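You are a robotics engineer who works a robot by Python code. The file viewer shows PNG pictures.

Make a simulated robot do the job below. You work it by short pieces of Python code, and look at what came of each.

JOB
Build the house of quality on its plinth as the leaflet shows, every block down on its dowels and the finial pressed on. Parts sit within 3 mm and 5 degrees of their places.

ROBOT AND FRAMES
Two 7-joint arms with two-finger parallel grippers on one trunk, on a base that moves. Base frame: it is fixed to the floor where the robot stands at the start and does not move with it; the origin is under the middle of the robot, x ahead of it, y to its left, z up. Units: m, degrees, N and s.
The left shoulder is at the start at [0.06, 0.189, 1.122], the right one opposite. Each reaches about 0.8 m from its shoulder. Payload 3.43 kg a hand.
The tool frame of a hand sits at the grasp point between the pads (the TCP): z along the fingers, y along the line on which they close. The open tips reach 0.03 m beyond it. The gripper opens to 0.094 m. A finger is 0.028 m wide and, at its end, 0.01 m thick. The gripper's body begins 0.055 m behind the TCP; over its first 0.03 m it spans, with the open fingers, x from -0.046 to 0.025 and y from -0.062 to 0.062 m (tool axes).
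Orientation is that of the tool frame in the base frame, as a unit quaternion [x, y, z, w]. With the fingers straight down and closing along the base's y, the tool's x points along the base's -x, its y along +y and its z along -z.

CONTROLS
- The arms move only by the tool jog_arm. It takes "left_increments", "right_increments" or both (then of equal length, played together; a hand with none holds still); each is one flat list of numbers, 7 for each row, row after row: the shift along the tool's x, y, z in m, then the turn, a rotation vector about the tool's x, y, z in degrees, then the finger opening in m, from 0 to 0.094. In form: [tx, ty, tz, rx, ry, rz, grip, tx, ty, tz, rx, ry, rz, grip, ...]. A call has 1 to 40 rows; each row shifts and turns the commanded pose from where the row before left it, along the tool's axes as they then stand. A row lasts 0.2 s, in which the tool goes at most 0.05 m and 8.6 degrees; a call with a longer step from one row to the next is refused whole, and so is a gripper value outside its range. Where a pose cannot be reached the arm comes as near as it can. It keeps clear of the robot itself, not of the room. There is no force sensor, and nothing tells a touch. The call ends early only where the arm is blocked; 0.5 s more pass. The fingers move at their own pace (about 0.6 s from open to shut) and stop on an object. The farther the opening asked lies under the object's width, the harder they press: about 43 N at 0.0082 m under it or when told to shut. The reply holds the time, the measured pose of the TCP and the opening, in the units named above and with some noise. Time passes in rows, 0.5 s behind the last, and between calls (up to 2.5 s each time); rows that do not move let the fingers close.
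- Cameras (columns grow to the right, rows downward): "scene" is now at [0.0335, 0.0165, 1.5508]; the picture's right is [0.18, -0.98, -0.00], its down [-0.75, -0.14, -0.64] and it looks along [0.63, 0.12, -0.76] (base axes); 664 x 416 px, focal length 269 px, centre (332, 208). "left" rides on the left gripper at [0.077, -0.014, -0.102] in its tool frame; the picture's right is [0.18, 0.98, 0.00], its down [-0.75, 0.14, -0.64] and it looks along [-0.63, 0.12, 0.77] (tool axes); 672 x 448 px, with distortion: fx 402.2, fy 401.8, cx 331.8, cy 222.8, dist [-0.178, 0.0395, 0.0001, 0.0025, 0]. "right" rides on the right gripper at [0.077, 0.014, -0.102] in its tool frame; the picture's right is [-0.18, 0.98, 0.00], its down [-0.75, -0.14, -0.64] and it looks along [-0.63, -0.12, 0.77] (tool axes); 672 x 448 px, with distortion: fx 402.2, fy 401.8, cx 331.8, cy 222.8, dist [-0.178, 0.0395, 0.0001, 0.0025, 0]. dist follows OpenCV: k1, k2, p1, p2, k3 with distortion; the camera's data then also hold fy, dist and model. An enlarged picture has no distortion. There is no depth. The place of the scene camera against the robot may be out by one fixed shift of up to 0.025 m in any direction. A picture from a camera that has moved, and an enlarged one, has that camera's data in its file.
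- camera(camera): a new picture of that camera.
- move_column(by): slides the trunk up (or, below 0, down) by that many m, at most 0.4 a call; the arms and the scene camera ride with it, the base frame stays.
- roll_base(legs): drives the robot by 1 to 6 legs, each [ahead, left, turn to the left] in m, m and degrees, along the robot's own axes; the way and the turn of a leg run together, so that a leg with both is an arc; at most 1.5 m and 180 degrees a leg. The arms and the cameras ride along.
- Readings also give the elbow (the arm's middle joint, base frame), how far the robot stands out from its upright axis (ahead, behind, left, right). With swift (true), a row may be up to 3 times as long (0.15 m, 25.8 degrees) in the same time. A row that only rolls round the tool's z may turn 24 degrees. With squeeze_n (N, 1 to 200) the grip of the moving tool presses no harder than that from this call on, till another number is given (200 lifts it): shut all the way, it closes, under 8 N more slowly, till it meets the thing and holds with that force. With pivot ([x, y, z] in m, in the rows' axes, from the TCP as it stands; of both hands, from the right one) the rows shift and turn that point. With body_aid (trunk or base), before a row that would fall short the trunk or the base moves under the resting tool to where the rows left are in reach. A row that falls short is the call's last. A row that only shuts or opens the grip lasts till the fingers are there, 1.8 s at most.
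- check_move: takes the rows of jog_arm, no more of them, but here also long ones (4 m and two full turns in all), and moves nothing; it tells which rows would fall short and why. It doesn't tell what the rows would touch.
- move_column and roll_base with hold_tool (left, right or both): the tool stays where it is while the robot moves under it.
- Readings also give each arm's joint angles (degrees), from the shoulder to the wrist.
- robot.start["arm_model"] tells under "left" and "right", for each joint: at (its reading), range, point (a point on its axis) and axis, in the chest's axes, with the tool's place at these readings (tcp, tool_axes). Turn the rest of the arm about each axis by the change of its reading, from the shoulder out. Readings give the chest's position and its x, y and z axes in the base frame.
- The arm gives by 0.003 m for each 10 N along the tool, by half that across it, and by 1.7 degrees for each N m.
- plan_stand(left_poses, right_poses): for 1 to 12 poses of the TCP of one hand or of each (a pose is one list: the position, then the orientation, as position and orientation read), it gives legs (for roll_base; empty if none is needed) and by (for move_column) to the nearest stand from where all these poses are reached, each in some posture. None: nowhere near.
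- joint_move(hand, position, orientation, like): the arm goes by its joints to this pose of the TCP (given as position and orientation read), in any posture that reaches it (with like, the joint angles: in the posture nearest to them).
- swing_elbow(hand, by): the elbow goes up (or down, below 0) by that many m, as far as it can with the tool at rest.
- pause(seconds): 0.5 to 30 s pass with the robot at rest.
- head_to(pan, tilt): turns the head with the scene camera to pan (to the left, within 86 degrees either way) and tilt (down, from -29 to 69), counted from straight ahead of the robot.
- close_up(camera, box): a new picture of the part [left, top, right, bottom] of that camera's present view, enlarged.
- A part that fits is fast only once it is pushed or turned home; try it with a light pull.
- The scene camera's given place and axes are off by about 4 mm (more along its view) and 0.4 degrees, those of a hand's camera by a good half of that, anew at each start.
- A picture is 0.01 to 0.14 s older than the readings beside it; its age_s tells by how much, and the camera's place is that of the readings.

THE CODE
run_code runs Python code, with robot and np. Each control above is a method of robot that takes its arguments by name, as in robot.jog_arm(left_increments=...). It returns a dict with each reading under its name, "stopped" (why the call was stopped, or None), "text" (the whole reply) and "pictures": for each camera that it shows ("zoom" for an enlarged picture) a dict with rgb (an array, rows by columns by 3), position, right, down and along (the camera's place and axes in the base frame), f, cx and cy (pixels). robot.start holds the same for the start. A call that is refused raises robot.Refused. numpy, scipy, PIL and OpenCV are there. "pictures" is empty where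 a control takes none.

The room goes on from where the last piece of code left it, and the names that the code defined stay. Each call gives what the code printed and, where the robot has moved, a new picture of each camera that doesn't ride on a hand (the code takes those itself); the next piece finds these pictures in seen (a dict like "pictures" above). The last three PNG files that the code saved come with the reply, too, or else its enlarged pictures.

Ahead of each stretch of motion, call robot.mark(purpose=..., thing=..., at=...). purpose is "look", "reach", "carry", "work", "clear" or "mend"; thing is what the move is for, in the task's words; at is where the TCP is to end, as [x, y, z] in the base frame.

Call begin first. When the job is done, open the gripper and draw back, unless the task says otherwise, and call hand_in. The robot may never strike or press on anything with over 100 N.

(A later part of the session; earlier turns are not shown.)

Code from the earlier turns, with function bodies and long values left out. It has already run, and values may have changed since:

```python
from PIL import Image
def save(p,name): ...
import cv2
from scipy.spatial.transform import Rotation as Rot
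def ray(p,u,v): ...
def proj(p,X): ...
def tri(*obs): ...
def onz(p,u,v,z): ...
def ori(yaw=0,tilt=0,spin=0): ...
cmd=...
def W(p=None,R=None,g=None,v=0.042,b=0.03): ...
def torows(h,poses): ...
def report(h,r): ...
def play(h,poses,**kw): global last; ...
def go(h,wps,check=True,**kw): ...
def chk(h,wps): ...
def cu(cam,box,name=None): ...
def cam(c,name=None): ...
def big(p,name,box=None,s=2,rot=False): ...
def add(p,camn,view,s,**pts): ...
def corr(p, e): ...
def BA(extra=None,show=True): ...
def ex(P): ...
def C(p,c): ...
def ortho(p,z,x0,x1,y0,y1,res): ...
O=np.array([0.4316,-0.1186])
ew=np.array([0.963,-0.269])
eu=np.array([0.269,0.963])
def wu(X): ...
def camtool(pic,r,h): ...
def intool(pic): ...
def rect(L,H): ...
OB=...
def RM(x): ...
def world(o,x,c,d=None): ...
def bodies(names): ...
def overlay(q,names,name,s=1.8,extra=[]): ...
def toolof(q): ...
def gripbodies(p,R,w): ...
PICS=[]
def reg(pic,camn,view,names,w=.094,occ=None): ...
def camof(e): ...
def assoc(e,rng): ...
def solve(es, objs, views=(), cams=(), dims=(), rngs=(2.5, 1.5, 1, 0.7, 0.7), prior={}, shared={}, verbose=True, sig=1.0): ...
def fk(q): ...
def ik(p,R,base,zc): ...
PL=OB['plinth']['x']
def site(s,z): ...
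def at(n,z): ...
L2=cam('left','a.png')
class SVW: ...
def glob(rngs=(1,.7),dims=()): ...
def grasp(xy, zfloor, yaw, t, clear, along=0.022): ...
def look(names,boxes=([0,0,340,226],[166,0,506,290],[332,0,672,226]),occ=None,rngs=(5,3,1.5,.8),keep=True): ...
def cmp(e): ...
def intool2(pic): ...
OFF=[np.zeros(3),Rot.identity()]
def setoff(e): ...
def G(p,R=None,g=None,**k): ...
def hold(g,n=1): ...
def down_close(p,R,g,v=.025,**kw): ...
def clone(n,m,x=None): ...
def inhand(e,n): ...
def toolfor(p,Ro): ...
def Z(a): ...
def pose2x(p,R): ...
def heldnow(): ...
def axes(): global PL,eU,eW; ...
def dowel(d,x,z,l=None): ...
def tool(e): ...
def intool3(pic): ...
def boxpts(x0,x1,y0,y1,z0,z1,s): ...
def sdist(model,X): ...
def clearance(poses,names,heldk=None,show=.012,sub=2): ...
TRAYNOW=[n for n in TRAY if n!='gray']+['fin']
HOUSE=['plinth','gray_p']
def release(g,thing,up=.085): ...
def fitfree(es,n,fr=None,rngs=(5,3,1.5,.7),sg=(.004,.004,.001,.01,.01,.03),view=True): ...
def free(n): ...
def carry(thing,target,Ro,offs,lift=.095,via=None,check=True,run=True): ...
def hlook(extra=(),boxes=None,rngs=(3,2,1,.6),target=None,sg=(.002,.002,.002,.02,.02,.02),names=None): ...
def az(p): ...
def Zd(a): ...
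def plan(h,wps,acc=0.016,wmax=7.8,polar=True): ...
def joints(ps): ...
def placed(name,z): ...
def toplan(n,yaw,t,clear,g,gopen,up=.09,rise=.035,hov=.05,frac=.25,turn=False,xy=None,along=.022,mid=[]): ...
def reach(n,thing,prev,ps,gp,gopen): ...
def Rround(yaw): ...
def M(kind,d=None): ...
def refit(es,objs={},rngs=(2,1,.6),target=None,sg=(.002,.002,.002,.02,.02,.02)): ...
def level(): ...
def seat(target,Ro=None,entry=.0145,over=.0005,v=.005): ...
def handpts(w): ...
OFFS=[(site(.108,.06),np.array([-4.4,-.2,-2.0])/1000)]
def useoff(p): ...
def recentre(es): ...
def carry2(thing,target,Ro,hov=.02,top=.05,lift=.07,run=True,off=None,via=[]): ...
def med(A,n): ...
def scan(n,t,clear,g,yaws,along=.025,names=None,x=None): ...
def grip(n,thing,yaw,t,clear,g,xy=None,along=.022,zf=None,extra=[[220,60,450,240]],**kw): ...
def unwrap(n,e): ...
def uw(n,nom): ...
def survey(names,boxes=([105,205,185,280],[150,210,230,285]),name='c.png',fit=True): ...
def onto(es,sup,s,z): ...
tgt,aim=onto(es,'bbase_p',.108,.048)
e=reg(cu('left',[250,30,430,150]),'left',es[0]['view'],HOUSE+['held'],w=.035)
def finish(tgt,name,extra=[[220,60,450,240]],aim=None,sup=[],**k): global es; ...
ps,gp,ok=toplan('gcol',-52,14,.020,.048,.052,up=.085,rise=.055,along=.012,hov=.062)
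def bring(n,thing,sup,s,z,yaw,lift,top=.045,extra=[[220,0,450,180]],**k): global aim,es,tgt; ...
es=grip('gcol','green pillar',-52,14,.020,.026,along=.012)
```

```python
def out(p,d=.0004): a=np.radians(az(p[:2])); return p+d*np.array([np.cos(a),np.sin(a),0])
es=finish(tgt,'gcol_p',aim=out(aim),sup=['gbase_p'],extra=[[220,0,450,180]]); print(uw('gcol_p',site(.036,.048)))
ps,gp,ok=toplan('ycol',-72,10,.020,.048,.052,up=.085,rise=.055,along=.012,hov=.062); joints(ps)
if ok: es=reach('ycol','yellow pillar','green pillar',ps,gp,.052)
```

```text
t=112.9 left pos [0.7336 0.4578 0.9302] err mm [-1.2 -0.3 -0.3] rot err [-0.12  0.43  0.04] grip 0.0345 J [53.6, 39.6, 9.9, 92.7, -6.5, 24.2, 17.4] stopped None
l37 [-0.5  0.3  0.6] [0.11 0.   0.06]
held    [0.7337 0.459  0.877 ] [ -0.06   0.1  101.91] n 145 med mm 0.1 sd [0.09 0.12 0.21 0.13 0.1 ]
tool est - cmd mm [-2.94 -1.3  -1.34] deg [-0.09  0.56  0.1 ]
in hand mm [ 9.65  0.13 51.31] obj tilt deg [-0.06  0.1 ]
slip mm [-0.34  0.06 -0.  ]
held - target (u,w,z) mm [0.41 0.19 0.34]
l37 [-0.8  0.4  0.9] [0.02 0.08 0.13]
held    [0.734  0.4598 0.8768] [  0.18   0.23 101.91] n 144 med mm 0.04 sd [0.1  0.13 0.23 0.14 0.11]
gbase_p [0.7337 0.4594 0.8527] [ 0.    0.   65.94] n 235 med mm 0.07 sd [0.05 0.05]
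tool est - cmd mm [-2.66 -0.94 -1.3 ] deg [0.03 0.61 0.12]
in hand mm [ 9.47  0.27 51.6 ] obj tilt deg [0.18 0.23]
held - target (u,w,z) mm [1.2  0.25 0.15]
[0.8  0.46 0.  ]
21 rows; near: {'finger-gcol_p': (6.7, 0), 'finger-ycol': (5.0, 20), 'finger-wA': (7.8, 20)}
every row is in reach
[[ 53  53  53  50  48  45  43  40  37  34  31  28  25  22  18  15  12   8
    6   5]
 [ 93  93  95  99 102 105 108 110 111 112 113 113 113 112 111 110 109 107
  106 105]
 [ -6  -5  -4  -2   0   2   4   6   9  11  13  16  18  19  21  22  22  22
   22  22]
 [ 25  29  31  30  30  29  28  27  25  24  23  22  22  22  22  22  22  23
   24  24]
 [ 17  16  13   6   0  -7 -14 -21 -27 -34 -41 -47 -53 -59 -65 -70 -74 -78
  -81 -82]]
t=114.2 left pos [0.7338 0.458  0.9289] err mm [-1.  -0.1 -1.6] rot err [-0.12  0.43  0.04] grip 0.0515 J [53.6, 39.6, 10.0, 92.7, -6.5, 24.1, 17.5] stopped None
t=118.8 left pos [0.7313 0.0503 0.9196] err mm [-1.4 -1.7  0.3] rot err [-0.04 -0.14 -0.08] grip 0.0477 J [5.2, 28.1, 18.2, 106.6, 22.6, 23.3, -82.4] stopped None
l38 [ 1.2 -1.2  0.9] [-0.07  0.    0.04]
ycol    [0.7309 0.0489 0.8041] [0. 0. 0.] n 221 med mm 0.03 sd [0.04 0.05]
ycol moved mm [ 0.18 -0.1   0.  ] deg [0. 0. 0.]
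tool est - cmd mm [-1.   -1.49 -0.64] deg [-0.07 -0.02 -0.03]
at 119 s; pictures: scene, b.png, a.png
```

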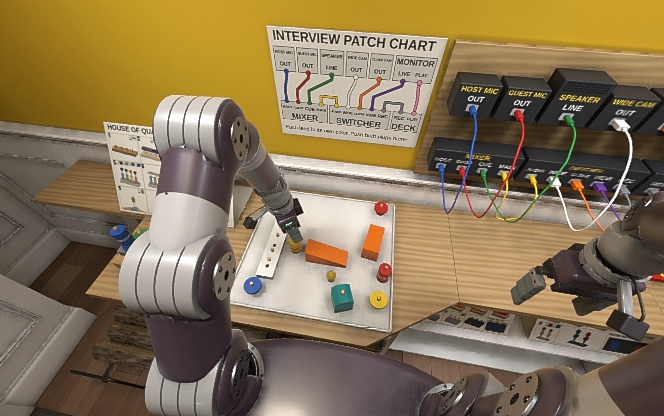

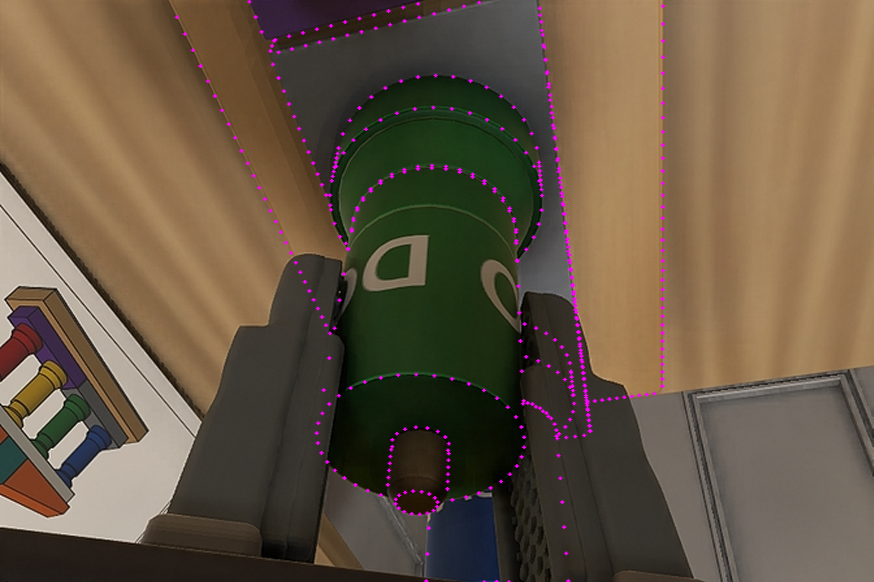

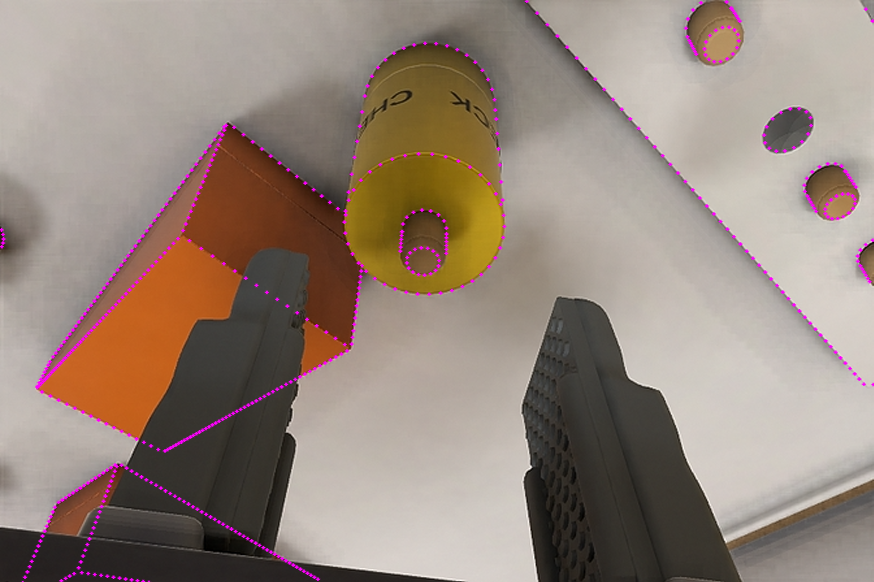

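```python
es=grip('ycol','yellow pillar',-72,10,.020,.026,along=.012)
bring('ycol','yellow pillar','ybase_p',-.036,.048,38,.10)
```

```text
t=121.2 left pos [0.7319 0.0515 0.8572] err mm [ 0.7 -0.9  0.5] rot err [0.01 0.31 0.48] grip 0.0346 J [5.4, 35.5, 24.0, 100.9, 30.9, 17.3, -90.9] stopped None
l39 [ 0.4 -0.1  2.1] [-0.12 -0.04 -0.02]
held    [0.7319 0.0496 0.8041] [0.06 0.17 0.  ] n 172 med mm 0.04 sd [0.07 0.1  0.17 0.1  0.08]
held moved mm [1.04 0.69 0.05] deg [0.06 0.17 0.  ]
l39 [0.4 0.  2.2] [-0.05 -0.04 -0.05]
held    [0.7319 0.0496 0.804 ] [0.12 0.23 0.  ] n 172 med mm 0.03 sd [0.08 0.11 0.19 0.11 0.09]
tool est - cmd mm [-0.01 -0.15 -1.54] deg [-0.03  0.37  0.5 ]
in hand mm [ 6.04  0.13 50.9 ] obj tilt deg [0.12 0.23]
fit (0.03339353700460125, 172) shift 0.0012394695521846264
19 rows; near: {'held-ybase_p': (11.5, 18)}
every row is in reach
t=125.8 left pos [0.7125 0.3896 0.9481] err mm [-2.1 -0.3  0.6] rot err [-0.04  0.15  0.1 ] grip 0.0347 J [49.2, 29.6, 13.3, 102.8, -0.9, 24.0, 4.8] stopped None
l40 [ 0.7 -0.5  0.7] [-0.14 -0.1  -0.08]
held    [0.7135 0.3911 0.8954] [  0.02  -0.33 109.11] n 142 med mm 0.03 sd [0.09 0.1  0.21 0.1  0.1 ]
tool est - cmd mm [-3.71 -0.54 -0.96] deg [ 0.04 -0.04  0.15]
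in hand mm [ 6.17  0.09 50.92] obj tilt deg [ 0.02 -0.33]
slip mm [ 0.13 -0.03  0.02]
held - target (u,w,z) mm [ 1.56  0.21 18.71]
l40 [ 0.1 -0.2  0.9] [-0.05  0.03  0.  ]
held    [0.7138 0.391  0.8953] [  0.01  -0.16 109.11] n 142 med mm 0.03 sd [0.1  0.11 0.21 0.1  0.1 ]
ybase_p [0.7133 0.3897 0.8527] [  0.     0.   120.95] n 248 med mm 0.05 sd [0.04 0.06]
tool est - cmd mm [-3.29 -0.58 -1.03] deg [0.06 0.13 0.19]
in hand mm [ 6.16  0.08 50.94] obj tilt deg [ 0.01 -0.16]
ybase_p off nominal [-0.21  0.05] held - target [ 1.39  0.09 18.61]
at 126 s; pictures: scene, b.png, a.png
```

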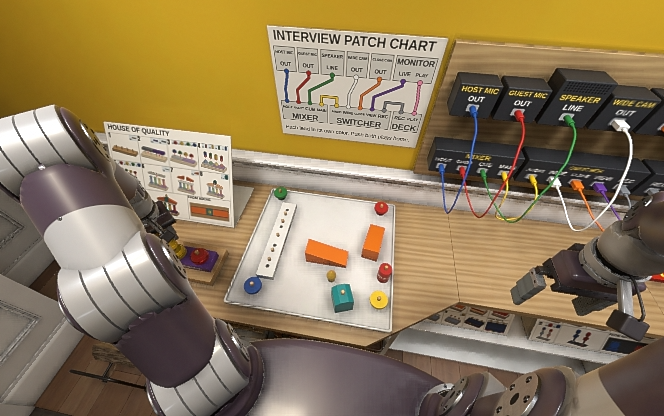

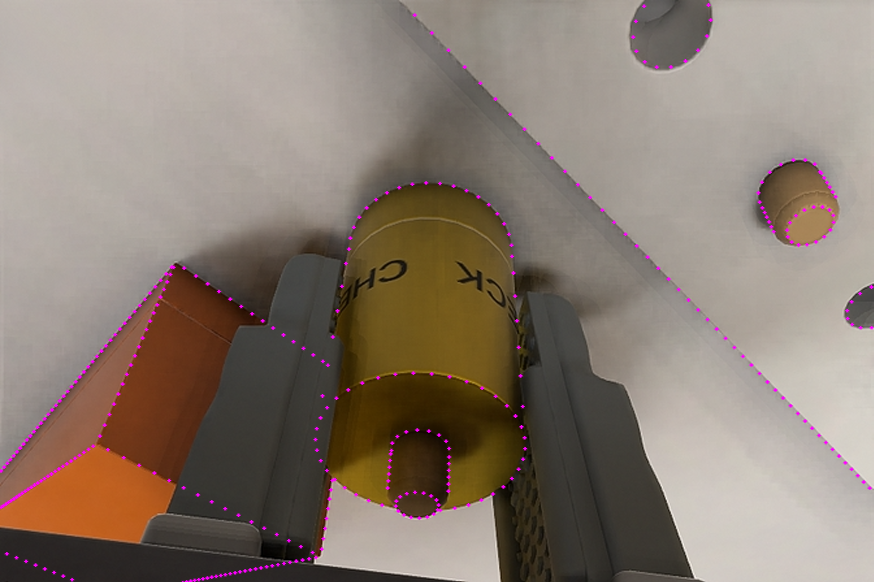

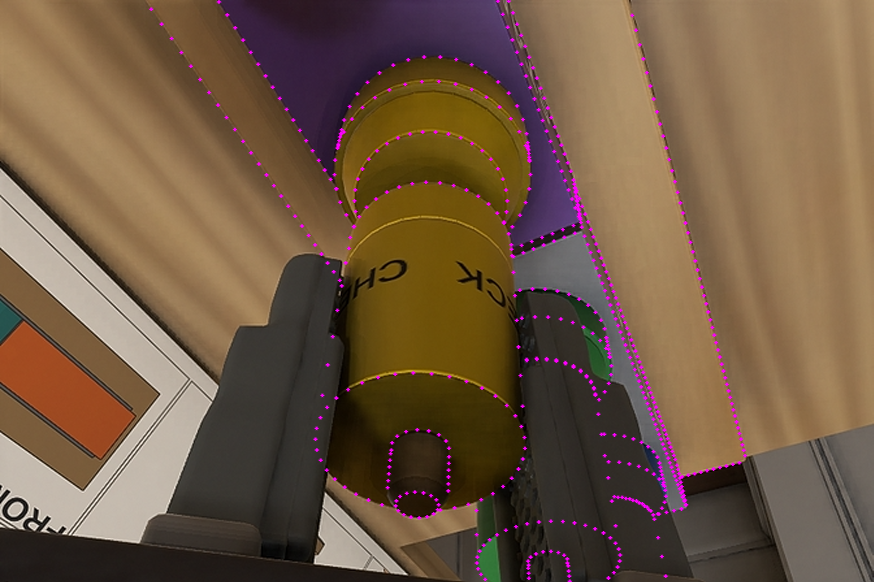

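```python
es=finish(tgt,'ycol_p',aim=out(aim,.00015),sup=['ybase_p'],extra=[[220,0,450,180]]); print(uw('ycol_p',site(-.036,.048)))
ps,gp,ok=toplan('rcol',-6,10,.020,.050,.052,up=.085,rise=.055,along=.012,hov=.062); joints(ps)
if ok: es=reach('rcol','red pillar','yellow pillar',ps,gp,.052)
```

```text
t=127.1 left pos [0.714  0.3884 0.9301] err mm [-0.4 -0.5  1.7] rot err [-0.07  0.1   0.1 ] grip 0.0347 J [49.1, 31.6, 14.5, 102.3, -1.0, 21.4, 4.9] stopped None
l41 [ 0.3 -0.5 -0.4] [-0.11 -0.05 -0.05]
held    [0.7136 0.3897 0.8769] [  0.    -0.25 109.07] n 141 med mm 0.06 sd [0.09 0.1  0.21 0.1  0.1 ]
tool est - cmd mm [-3.25 -0.88 -0.37] deg [ 0.08 -0.17  0.14]
in hand mm [ 6.31  0.1  50.83] obj tilt deg [ 0.   -0.25]
slip mm [ 0.14  0.02 -0.1 ]
held - target (u,w,z) mm [0.02 0.31 0.26]
l41 [ 0.1 -0.2 -0.1] [-0.04  0.   -0.01]
held    [0.7138 0.3898 0.8768] [ -0.04  -0.14 109.07] n 138 med mm 0.06 sd [0.11 0.12 0.22 0.12 0.12]
ybase_p [0.7137 0.3901 0.8527] [  0.     0.   120.95] n 221 med mm 0.05 sd [0.04 0.05]
tool est - cmd mm [-2.99 -0.68 -0.44] deg [ 0.08 -0.07  0.16]
in hand mm [ 6.31  0.08 50.84] obj tilt deg [-0.04 -0.14]
held - target (u,w,z) mm [0.23 0.44 0.17]
[0.02 0.49 0.  ]
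20 rows; near: {'finger-ycol_p': (6.9, 0), 'finger-rcol': (6.0, 19)}
every row is in reach
[[ 49  49  47  43  37  32  25  18  11   3  -4 -11 -18 -24 -30 -35 -39 -41
  -42]
 [102 103 105 110 115 119 122 124 126 126 125 122 119 116 111 106 101  96
   95]
 [ -1  -1  -2  -3  -4  -5  -7  -9 -11 -14 -16 -17 -19 -19 -19 -18 -17 -17
  -16]
 [ 23  27  29  28  27  26  25  23  21  20  19  19  19  20  21  23  26  28
   29]
 [  5   5   7  11  15  20  25  30  35  41  46  51  55  58  61  63  64  65
   66]]
t=127.9 left pos [0.7126 0.3888 0.9287] err mm [-1.8 -0.1  0.3] rot err [-0.07  0.1   0.1 ] grip 0.0518 J [49.2, 31.7, 14.5, 102.3, -0.9, 21.4, 4.8] stopped None
t=132.6 left pos [ 0.6133 -0.2046  0.9176] err mm [ 1.4 -0.4 -0.9] rot err [ 0.06  0.28 -0.06] grip 0.0495 J [-42.1, 33.2, 19.7, 93.2, -16.1, 28.6, 65.4] stopped None
l42 [-2.1 -1.3  1.1] [-0.04  0.02  0.05]
rcol    [ 0.611  -0.205   0.8041] [0. 0. 0.] n 219 med mm 0.07 sd [0.07 0.08]
rcol moved mm [0.01 0.08 0.  ] deg [0. 0. 0.]
tool est - cmd mm [-1.07 -2.1  -1.5 ] deg [0.12 0.14 0.1 ]
at 133 s; pictures: scene, b.png, a.png
```

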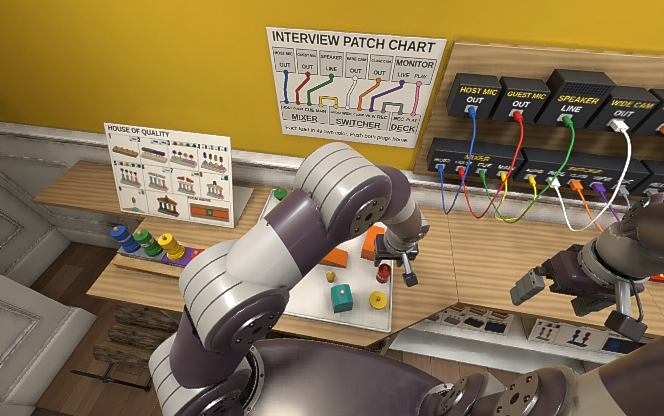

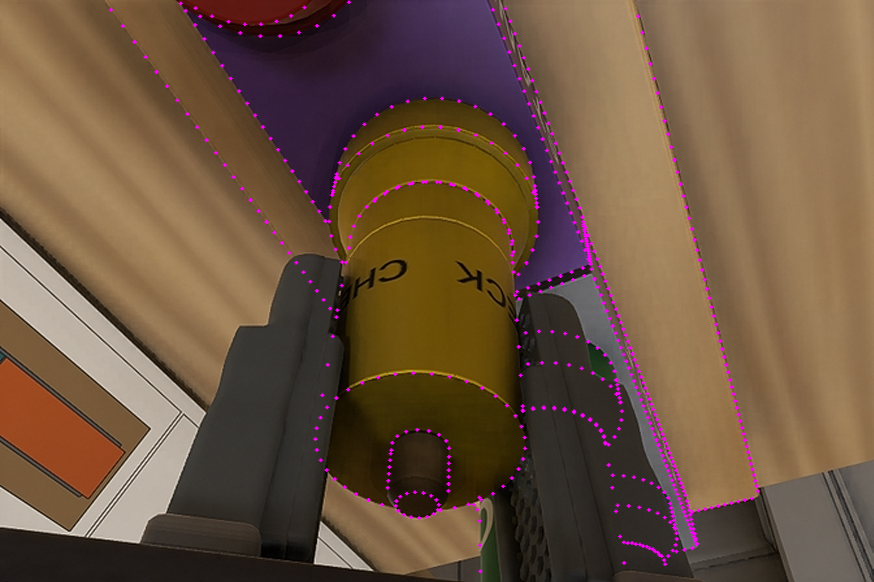

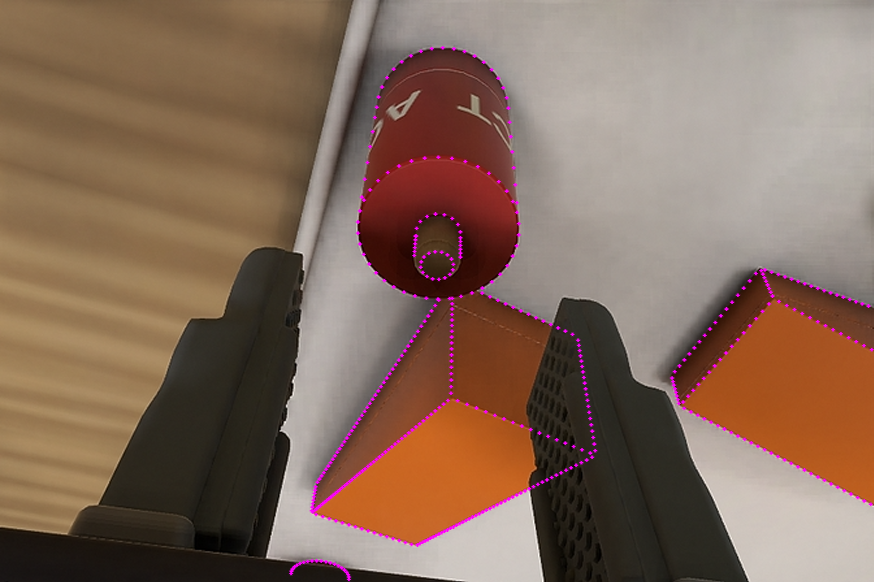

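```python
es=grip('rcol','red pillar',-6,10,.021,.026,along=.012)
bring('rcol','red pillar','rbase_p',-.108,.048,32,.10)
```

```text
t=134.3 left pos [ 0.6108 -0.2052  0.8588] err mm [ 0.8 -2.5  0.3] rot err [-0.03  0.27 -0.01] grip 0.0346 J [-42.3, 39.7, 23.8, 89.8, -21.4, 21.7, 71.3] stopped None
l43 [-1.9 -1.1  2.1] [-0.07  0.16  0.04]
held    [ 0.6112 -0.2062  0.8039] [-0.61  0.19  0.  ] n 181 med mm 0.06 sd [0.13 0.1  0.24 0.09 0.1 ]
held moved mm [ 0.23 -1.17 -0.14] deg [-0.61  0.19  0.  ]
l43 [-1.8 -0.9  1.9] [-0.03  0.08 -0.02]
held    [ 0.6112 -0.2064  0.804 ] [-0.79  0.29  0.  ] n 178 med mm 0.05 sd [0.15 0.12 0.3  0.11 0.12]
tool est - cmd mm [-0.64 -2.82 -1.1 ] deg [-0.    0.11 -0.01]
in hand mm [ 7.43 -0.5  52.95] obj tilt deg [-0.79  0.29]
fit (0.04574882162895246, 178) shift 0.0013327789547714858
17 rows; near: {}
every row is in reach
t=138.9 left pos [0.6923 0.3204 0.9507] err mm [-2.5 -0.5  0.7] rot err [-0.04  0.35  0.22] grip 0.0346 J [41.4, 21.6, 17.4, 113.2, -6.1, 17.9, 12.0] stopped None
l44 [ 0.5 -0.4 -0.9] [-0.21 -0.29 -0.09]
held    [0.6927 0.3221 0.8957] [-0.02 -0.03 38.5 ] n 149 med mm 0.04 sd [0.1  0.09 0.21 0.09 0.1 ]
tool est - cmd mm [-3.91  0.01 -0.96] deg [-0.   -0.13  0.09]
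in hand mm [ 7.58 -0.47 52.87] obj tilt deg [-0.02 -0.03]
slip mm [ 0.15  0.03 -0.09]
held - target (u,w,z) mm [ 1.05 -1.04 19.03]
l44 [ 0.1  0.3 -0.5] [-0.04 -0.21 -0.02]
held    [0.693  0.3223 0.8957] [-0.05  0.18 38.5 ] n 146 med mm 0.03 sd [0.12 0.1  0.22 0.1  0.11]
rbase_p [0.6935 0.321  0.8527] [  0.     0.   102.83] n 242 med mm 0.06 sd [0.05 0.05]
tool est - cmd mm [-3.48  0.18 -0.91] deg [-0.05  0.07  0.1 ]
in hand mm [ 7.57 -0.46 52.9 ] obj tilt deg [-0.05  0.18]
rbase_p off nominal [0.25 0.06] held - target [ 1.08 -0.86 19.04]
at 139 s; pictures: scene, b.png, a.png
```

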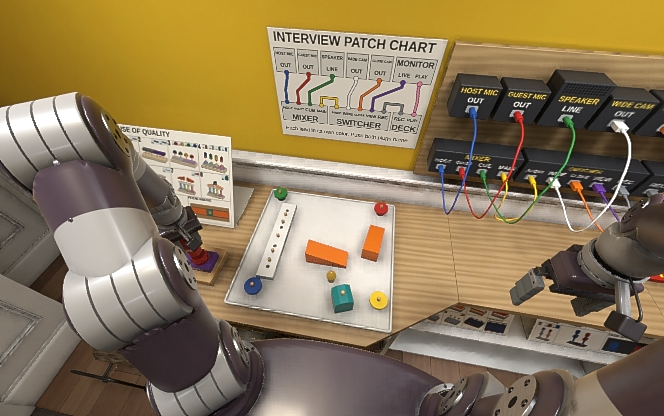

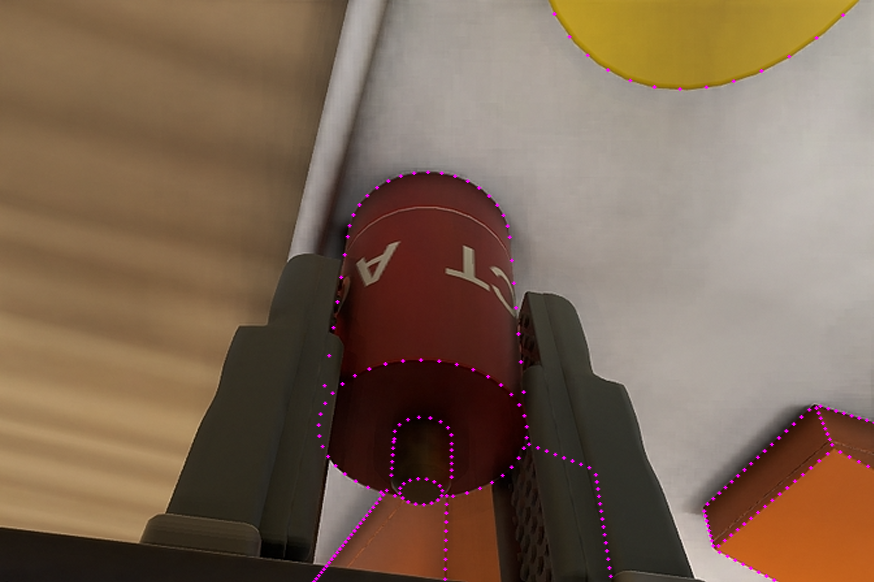

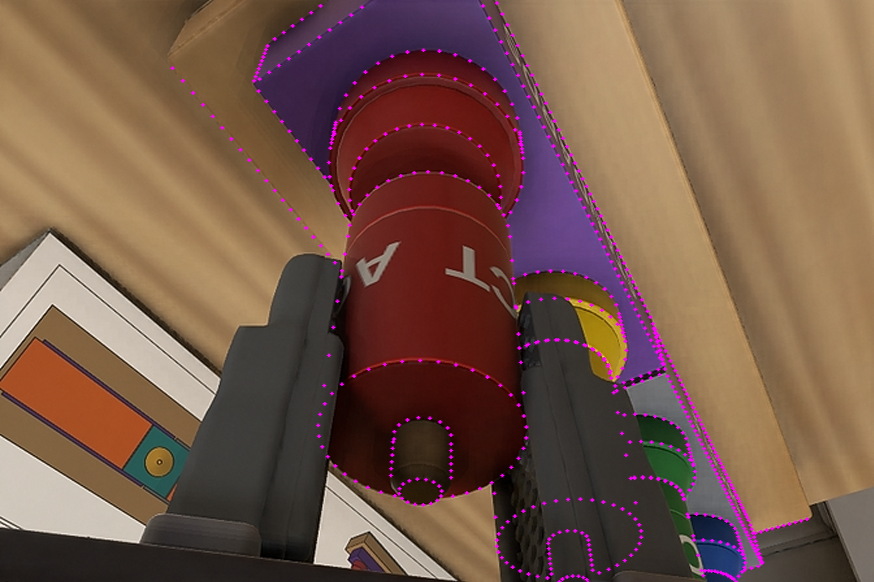

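```python
es=finish(tgt,'rcol_p',aim=out(aim,.00015),sup=['rbase_p'],extra=[[220,0,450,180]]); print(uw('rcol_p',site(-.108,.048)))
yb=az(OB['bcap']['x'][:2])
ps,gp,ok=toplan('bcap',yb,16,.010,.060,.052,up=.075,rise=.055,along=.018,hov=.05,turn=True); joints(ps)
if ok: es=reach('bcap','blue capital','red pillar',ps,gp,.052)
```

```text
t=140.2 left pos [0.6941 0.3191 0.9308] err mm [-1.1 -0.4  0.3] rot err [-0.1   0.17  0.09] grip 0.0346 J [41.1, 23.6, 19.1, 112.7, -7.1, 14.3, 13.3] stopped None
l45 [ 2. -0. -1.] [-0.06 -0.36 -0.07]
held    [0.6934 0.3203 0.8775] [-0.12 -0.36 38.64] n 150 med mm 0.07 sd [0.1  0.09 0.21 0.09 0.1 ]
tool est - cmd mm [-3.87 -0.22  0.23] deg [-0.28 -0.26  0.01]
in hand mm [ 7.57 -0.4  52.69] obj tilt deg [-0.12 -0.36]
slip mm [-0.01  0.06 -0.2 ]
held - target (u,w,z) mm [-0.75  0.08  0.85]
l45 [ 1.1 -0.3 -0.7] [-0.05 -0.16  0.07]
held    [0.6935 0.32   0.877 ] [-0.03 -0.13 38.64] n 155 med mm 0.04 sd [0.12 0.1  0.22 0.1  0.12]
rbase_p [0.6934 0.3206 0.8527] [  0.     0.   102.83] n 215 med mm 0.06 sd [0.05 0.05]
tool est - cmd mm [-3.5  -0.53 -0.13] deg [-0.11 -0.09  0.07]
in hand mm [ 7.64 -0.45 52.79] obj tilt deg [-0.03 -0.13]
held - target (u,w,z) mm [-0.91  0.33  0.38]
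[-0.65  0.38  0.  ]
11 rows; near: {'finger-beam': (7.1, 10), 'finger-bcap': (6.0, 10), 'finger-rcol_p': (7.0, 0)}
every row is in reach
[[ 41  41  40  39  36  32  28  24  21  19]
 [113 114 116 122 128 131 135 136 137 137]
 [ -7  -5  -4  -2  -1  -2   3   1   1   0]
 [ 17  20  23  18  12   5  -3 -11 -16 -18]
 [ 13  12  10   4   1   3  -3  -1  -1   0]]
t=140.9 left pos [0.6942 0.3199 0.93  ] err mm [-1.   0.4 -0.5] rot err [-0.1   0.17  0.09] grip 0.0516 J [41.2, 23.8, 19.2, 112.7, -7.1, 14.1, 13.2] stopped None
t=143.4 left pos [0.6033 0.1671 0.8978] err mm [-2.5 -1.5  0.9] rot err [0.15 0.16 0.09] grip 0.0594 J [19.0, 5.7, 41.3, 132.6, 1.6, -15.3, -1.2] stopped None
l46 [-0.  -0.6 -0.7] [ 0.07 -0.1   0.21]
bcap    [0.6074 0.1684 0.8041] [0. 0. 0.] n 238 med mm 0.09 sd [0.1  0.07]
bcap moved mm [0.14 0.04 0.  ] deg [0. 0. 0.]
tool est - cmd mm [-3.68 -2.39 -0.99] deg [0.27 0.17 0.12]
at 143 s; pictures: scene, b.png, a.png
```

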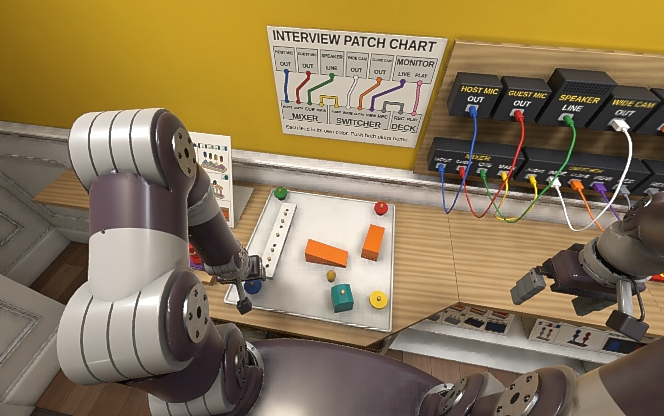

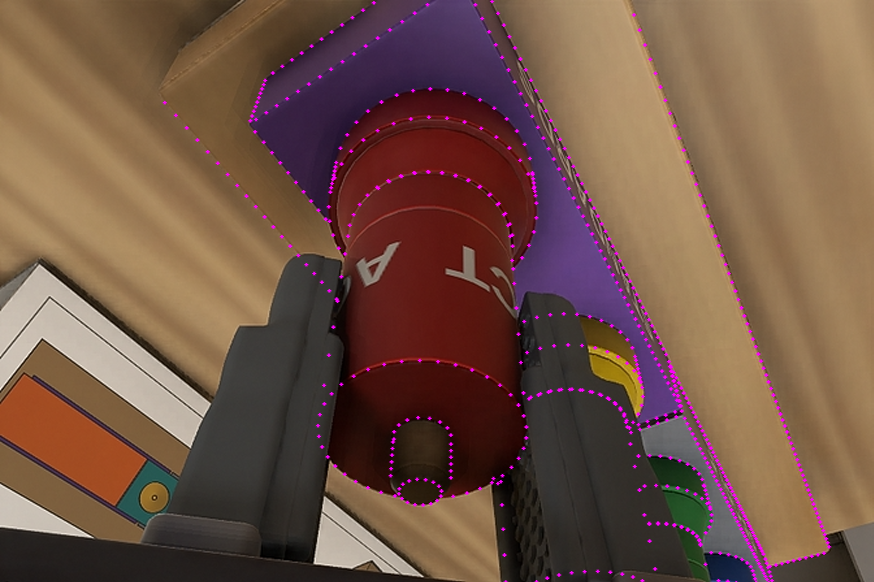

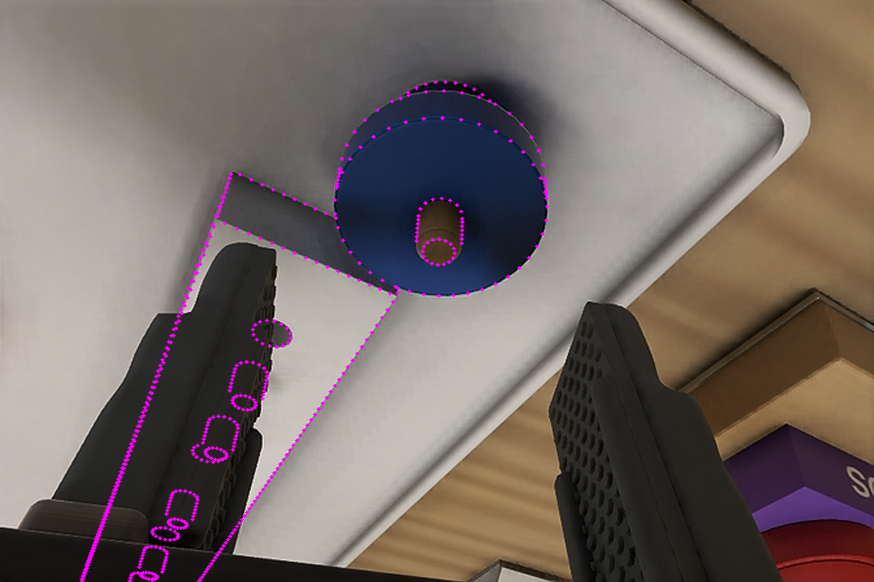

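```python
es=grip('bcap','blue capital',yb,16,.010,.038,along=.018)
bring('bcap','blue capital','bcol_p',.108,.104,az(site(.108,0)[:2]),.145,top=.042,extra=[[220,20,450,200]])
```

```text
t=145.1 left pos [0.6056 0.1707 0.8474] err mm [-0.5  0.2 -0.4] rot err [0.07 0.18 0.18] grip 0.0461 J [20.3, 15.0, 48.3, 125.2, -1.3, -24.5, 0.5] stopped None
l47 [-0.1 -1.1 -0.1] [ 0.03 -0.01  0.16]
held    [0.607  0.1691 0.8049] [0.17 0.02 0.  ] n 279 med mm 0.07 sd [0.29 0.12 0.21 0.11 0.12]
held moved mm [-0.36  0.71  0.84] deg [0.17 0.02 0.  ]
l47 [-0.2 -1.  -0.2] [0.06 0.02 0.15]
held    [0.6067 0.1692 0.8051] [0.31 0.19 0.  ] n 279 med mm 0.06 sd [0.33 0.13 0.24 0.14 0.14]
tool est - cmd mm [-3.65 -1.64 -1.77] deg [0.03 0.25 0.24]
in hand mm [ 7.13  0.23 40.43] obj tilt deg [0.31 0.19]
fit (0.061307963861967435, 279) shift 0.0014999663123939663
15 rows; near: {}
left hand would fall short: row 5, 8, 9, 10, 11, 12, 13, 14 (row 5: joint 4 at its end (1 is at the shoulder); short by 0.013 m and 1.0 degrees; another posture of the arm reaches the last pose; with body_aid the robot looks for a place from which the rows are in reach)
Traceback (most recent call last):
  File "code67", line 3, in <module>
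    bring('bcap','blue capital','bcol_p',.108,.104,az(site(.108,0)[:2]),.145,top=.042,extra=[[220,20,450,200]])
    ~~~~~^^^^^^^^^^^^^^^^^^^^^^^^^^^^^^^^^^^^^^^^^^^^^^^^^^^^^^^^^^^^^^^^^^^^^^^^^^^^^^^^^^^^^^^^^^^^^^^^^^^^^^
  File "code61", line 4, in bring
    tgt=np.r_[OB[sup]['x'][:2],PL[2]+z]; carry2(thing,tgt,Rround(yaw),lift=lift,top=top,**k)
                                         ~~~~~~^^^^^^^^^^^^^^^^^^^^^^^^^^^^^^^^^^^^^^^^^^^^^
  File "code47", line 14, in carry2
    assert t.startswith('every row') and min(d for d,k in b.values())>.001
           ^^^^^^^^^^^^^^^^^^^^^^^^^^^^^^^^^^^^^^^^^^^^^^^^^^^^^^^^^^^^^^^
AssertionError
at 145 s; pictures: scene, b.png
```

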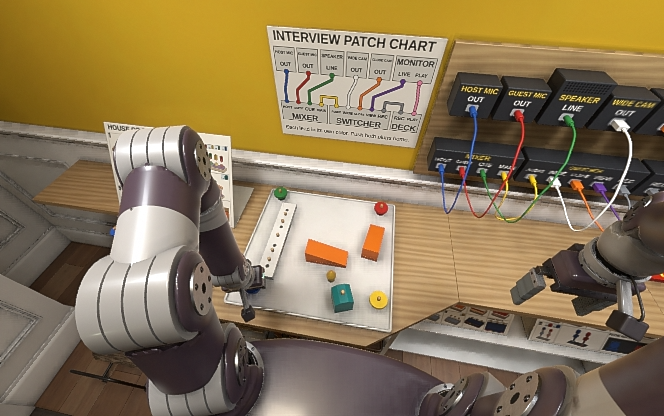

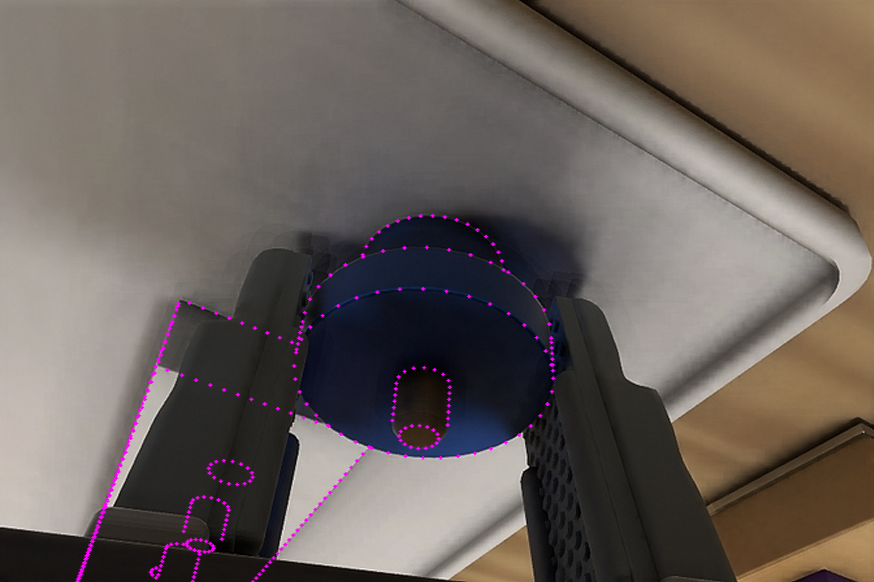

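```python
tgt=np.r_[OB['bcol_p']['x'][:2],PL[2]+.104]; Ro=Rround(az(tgt[:2])); tp,tR=toolfor(tgt,Ro)
p0=cmd['left']['p']+OFF[0]; R_=OFF[1]*cmd['left']['R']
def viapt(p): return G(p,Zd(az(p)-az(p0))*R_,b=.06)
for lift,v in((.05,site(-.06,.16)-.075*eW),(.05,site(-.1,.15)-.07*eW),(.07,site(-.02,.17)-.07*eW)):
    carry2('',tgt,Ro,lift=lift,top=.042,via=[viapt(v)],run=False)
```

```text
13 rows; near: {}
left hand would fall short: row 7 (row 7: joint 4 at its end (1 is at the shoulder); short by 0.04 m and 5.0 degrees; another posture of the arm reaches the last pose; with body_aid the robot looks for a place from which the rows are in reach)
[[ 20  21  27  34  41  47  52  55  57  58  59  59  59  59]
 [127 131 132 132 134 127 122 116 108  99  90  80  76  76]
 [ -1  -2  -3  -5 -11   6   3   2   2   1   1   1   1   1]
 [-22 -17 -11  -6  -3   5  10  16  22  27  33  39  40  39]
 [  0   1   2   4  11  -6  -3  -2  -2  -2  -1  -1  -1  -1]]
13 rows; near: {}
left hand would fall short: row 7, 8, 9, 10, 11, 12 (row 7: joint 4, 5 at its end (1 is at the shoulder); short by 0.012 m and 1.0 degrees; another posture of the arm reaches the last pose; with body_aid the robot looks for a place from which the rows are in reach)
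[[ 20  21  26  34  40  46  51  53  55  57  58  59  59  59]
 [127 131 133 132 135 128 123 116 108 100  90  81  77  77]
 [ -1  -2  -3  -5 -12   5   3   2   2   2   1   1   1   1]
 [-22 -17 -11  -6  -2   5  11  16  21  27  33  39  40  38]
 [  0   1   2   4  11  -6  -3  -2  -2  -2  -2  -1  -1  -1]]
14 rows; near: {}
left hand would fall short: row 7, 9, 10, 11, 12, 13 (row 7: joint 4 at its end (1 is at the shoulder); short by 0.025 m and 3.0 degrees; another posture of the arm reaches the last pose; with body_aid the robot looks for a place from which the rows are in reach)
[[ 20  20  23  29  36  42  48  52  56  58  59  59  59  59  59]
 [127 131 134 134 134 126 122 117 111 104  96  86  78  74  74]
 [ -1  -2  -3  -5 -10   7   3   2   1   1   1   1   1   1   1]
 [-22 -18 -11  -6  -3   4   9  14  19  24  29  34  40  40  39]
 [  0   1   2   4   9  -7  -4  -2  -2  -1  -1  -1  -1  -1  -1]]
at 145 s; pictures: scene
```

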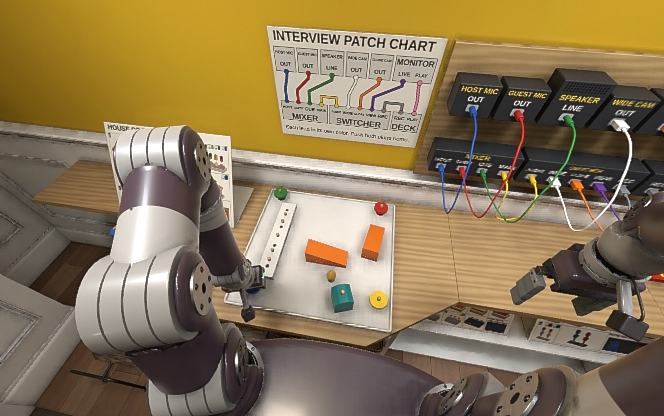

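```python
d=OFF[0]-useoff(tp); v=site(-.06,.16)-.075*eW
def lean(p,R,a):
    z=np.radians(az(p)); return Rot.from_rotvec(np.radians(a)*np.array([np.cos(z),np.sin(z),0]))*R
for a in(-1.5,-1,-.7,-.5,-.3,0,.3,.5,.7,1,1.5):
    wp=[G(p0+[0,0,.05],lean(p0,R_,a),v=.035,b=.035),G(v,lean(v,Zd(az(v)-az(p0))*R_,a),b=.06),G(tp+d+[0,0,.042],tR,b=.03),G(tp+d+[0,0,.02],v=.02)]
    ps=plan('left',wp); print(a,robot.check_move(left_increments=torows('left',ps))['text'][:150])
```

```text
-1.5 left hand would fall short: row 7, 9, 10, 11, 12 (row 7: joint 4 at its end (1 is at the shoulder); short by 0.04 m and 5.0 degrees; another posture o
-1 left hand would fall short: row 7, 9, 10, 11, 12 (row 7: joint 4 at its end (1 is at the shoulder); short by 0.04 m and 5.0 degrees; another posture o
-0.7 left hand would fall short: row 7, 8, 9, 10, 11, 12 (row 7: joint 4 at its end (1 is at the shoulder); short by 0.041 m and 5.0 degrees; another postu
-0.5 left hand would fall short: row 7, 9, 10, 11, 12 (row 7: joint 4 at its end (1 is at the shoulder); short by 0.041 m and 5.0 degrees; another posture 
-0.3 left hand would fall short: row 7, 8, 9, 10, 11, 12 (row 7: joint 4 at its end (1 is at the shoulder); short by 0.041 m and 5.0 degrees; another postu
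0 left hand would fall short: row 7 (row 7: joint 4 at its end (1 is at the shoulder); short by 0.04 m and 5.0 degrees; another posture of the arm reach
0.3 every row is in reach
0.5 every row is in reach
0.7 every row is in reach
1 left hand would fall short: row 7, 8, 9, 10, 11, 12 (row 7: joint 4 at its end (1 is at the shoulder); short by 0.041 m and 5.0 degrees; another postu
1.5 left hand would fall short: row 7, 8, 9, 10, 11, 12 (row 7: joint 4 at its end (1 is at the shoulder); short by 0.041 m and 5.0 degrees; another postu
at 145 s; pictures: scene
```

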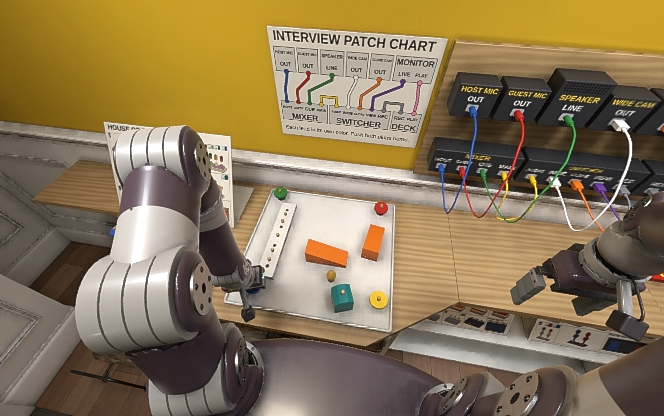

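```python
a=.5
wp=[G(p0+[0,0,.05],lean(p0,R_,a),v=.035,b=.035),G(v,lean(v,Zd(az(v)-az(p0))*R_,a),v=.035,b=.06),G(tp+d+[0,0,.042],tR,b=.03),G(tp+d+[0,0,.021],v=.02)]
ps=plan('left',wp); b=clearance(ps[1:],TRAYNOW+HOUSE,'cap',show=.03); t=robot.check_move(left_increments=torows('left',ps))['text']; print(t)
assert t.startswith('every')
robot.mark(purpose='carry',thing='blue capital',at=tp.tolist()); play('left',ps)
es=hlook(target=tgt,extra=[[220,20,450,200]],rngs=(3,2,1.5,1)); tgt,aim=onto(es,'bcol_p',.108,.104)
overlay(camof(es[1]),HOUSE+['held'],'a.png',s=1.3)
```

```text
14 rows; near: {'finger-beam': (16.0, 0), 'finger-ycol_p': (29.2, 8), 'finger-rcol_p': (15.5, 6), 'held-beam': (20.5, 0), 'held-gcol_p': (22.4, 10), 'held-rcol_p': (24.3, 5), 'finger-bcol_p': (27.0, 13), 'held-bcol_p': (13.7, 13)}
every row is in reach
t=148.6 left pos [0.7523 0.5279 0.9933] err mm [-0.7  1.  -2. ] rot err [-0.04  0.07  0.17] grip 0.0461 J [59.4, 40.0, 10.8, 74.2, 1.3, 38.8, -1.3] stopped None
l48 [1.  0.3 0.9] [-0.22  0.02 -0.1 ]
held    [0.7538 0.5295 0.9516] [-0.15 -0.15 39.4 ] n 247 med mm 0.07 sd [0.11 0.13 0.18 0.12 0.11]
tool est - cmd mm [-2.67 -0.29 -2.77] deg [0.07 0.04 0.33]
in hand mm [ 7.15  0.19 40.54] obj tilt deg [-0.15 -0.15]
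slip mm [ 0.02 -0.04  0.1 ]
held - target (u,w,z) mm [ 1.49  0.73 18.94]
l48 [0.7 0.2 0.8] [-0.2   0.07 -0.07]
held    [0.7537 0.5291 0.9517] [-0.3  -0.13 39.4 ] n 247 med mm 0.05 sd [0.14 0.17 0.19 0.13 0.12]
bcol_p  [0.7527 0.5281 0.8767] [ 0.    0.   87.08] n 199 med mm 0.06 sd [0.08 0.09]
tool est - cmd mm [-2.6  -0.49 -2.75] deg [0.08 0.09 0.36]
in hand mm [ 7.32  0.08 40.37] obj tilt deg [-0.3  -0.13]
bcol_p off nominal [-0.32 -0.48] held - target [ 1.25  0.73 19.08]
at 149 s; pictures: scene, a.png
```

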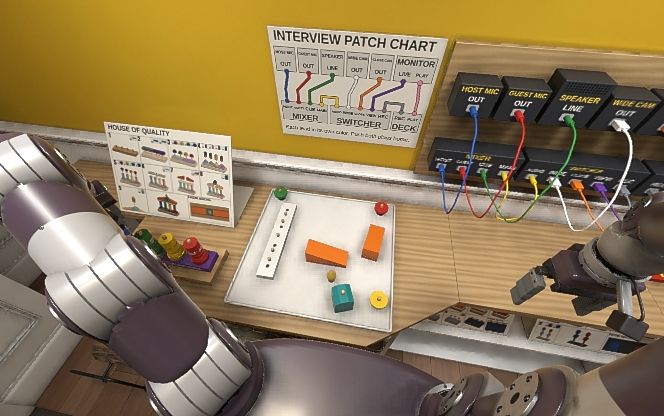

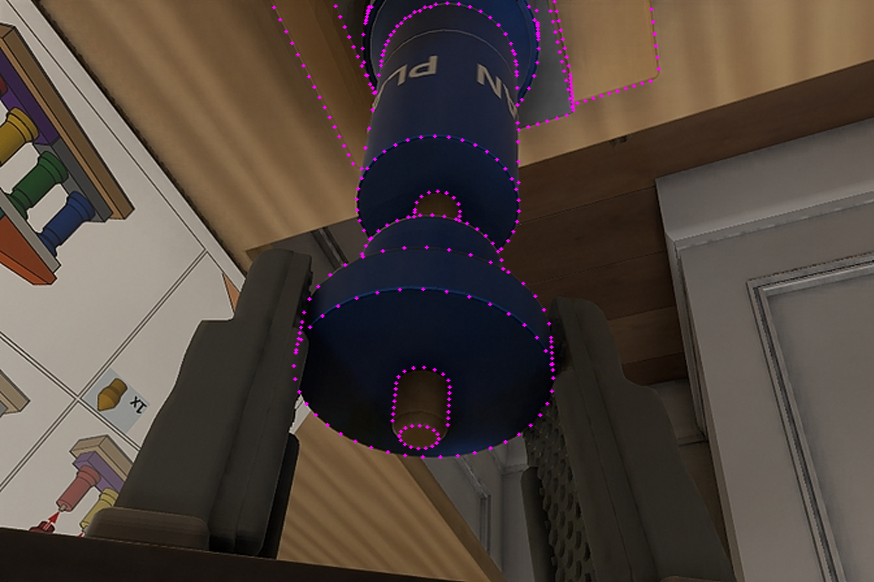

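```python
es=finish(tgt,'bcap_p',aim=out(aim,.00015),sup=['bcol_p'],extra=[[220,20,450,200]]); print(uw('bcap_p',site(.108,.104)))
def strip(q,u0):
    # colour along the wall at u0 for guessed wall distances; rows are heights
    cols=[]
    for w in np.arange(.46,.561,.01):
        zs=np.arange(1.05,.75,-.0005); X=np.c_[np.tile(O+w*ew+u0*eu,(len(zs),1)),zs]; uv=proj(q,X).astype(np.float32)
        cols.append(cv2.remap(np.asarray(q['rgb']).astype(np.uint8),uv[:,None,0],uv[:,None,1],cv2.INTER_LINEAR))
    return cols
Wz=cu('scene',[255,140,335,200])
a=strip(C(Wz,'scene2'),.36); b=strip(C(L2,'left'),.42)
im=np.hstack([np.hstack([np.repeat(x,45,1),np.repeat(y,45,1),np.zeros((len(x),8,3),np.uint8)]) for x,y in zip(a,b)])
for k in range(0,600,100): cv2.putText(im,f'{1.05-k*.0005:.2f}',(0,k+10),0,.4,(255,0,0))
Image.fromarray(im).save('a.png'); save(Wz,'c.png')
```

```text
t=149.8 left pos [0.752 0.526 0.975] err mm [-0.5  0.1 -0.7] rot err [0.08 0.11 0.23] grip 0.0461 J [59.2, 40.9, 12.2, 74.9, 0.6, 35.6, -0.8] stopped None
l49 [ 0.9 -0.9  0.3] [-0.12  0.03 -0.01]
held    [0.7536 0.5284 0.9325] [ 0.43 -0.45 39.3 ] n 248 med mm 0.13 sd [0.12 0.12 0.16 0.11 0.12]
tool est - cmd mm [-2.63 -0.95 -2.17] deg [0.27 0.04 0.3 ]
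in hand mm [ 6.78  0.07 40.78] obj tilt deg [ 0.43 -0.45]
slip mm [-0.54 -0.02  0.42]
held - target (u,w,z) mm [ 0.52  0.76 -0.16]
l49 [ 0.9 -0.3  0.8] [ 0.1   0.08 -0.09]
held    [0.7533 0.5283 0.9326] [-0.04  0.04 39.3 ] n 241 med mm 0.05 sd [0.14 0.14 0.18 0.12 0.13]
bcol_p  [0.7529 0.5284 0.8767] [ 0.    0.   87.08] n 149 med mm 0.06 sd [0.07 0.06]
tool est - cmd mm [-2.38 -0.5  -2.32] deg [0.06 0.14 0.37]
in hand mm [ 7.35  0.07 40.33] obj tilt deg [-0.04  0.04]
held - target (u,w,z) mm [ 0.28  0.49 -0.05]
[-0.05  0.01  0.  ]
at 150 s; pictures: scene, b.png, a.png, c.png
```

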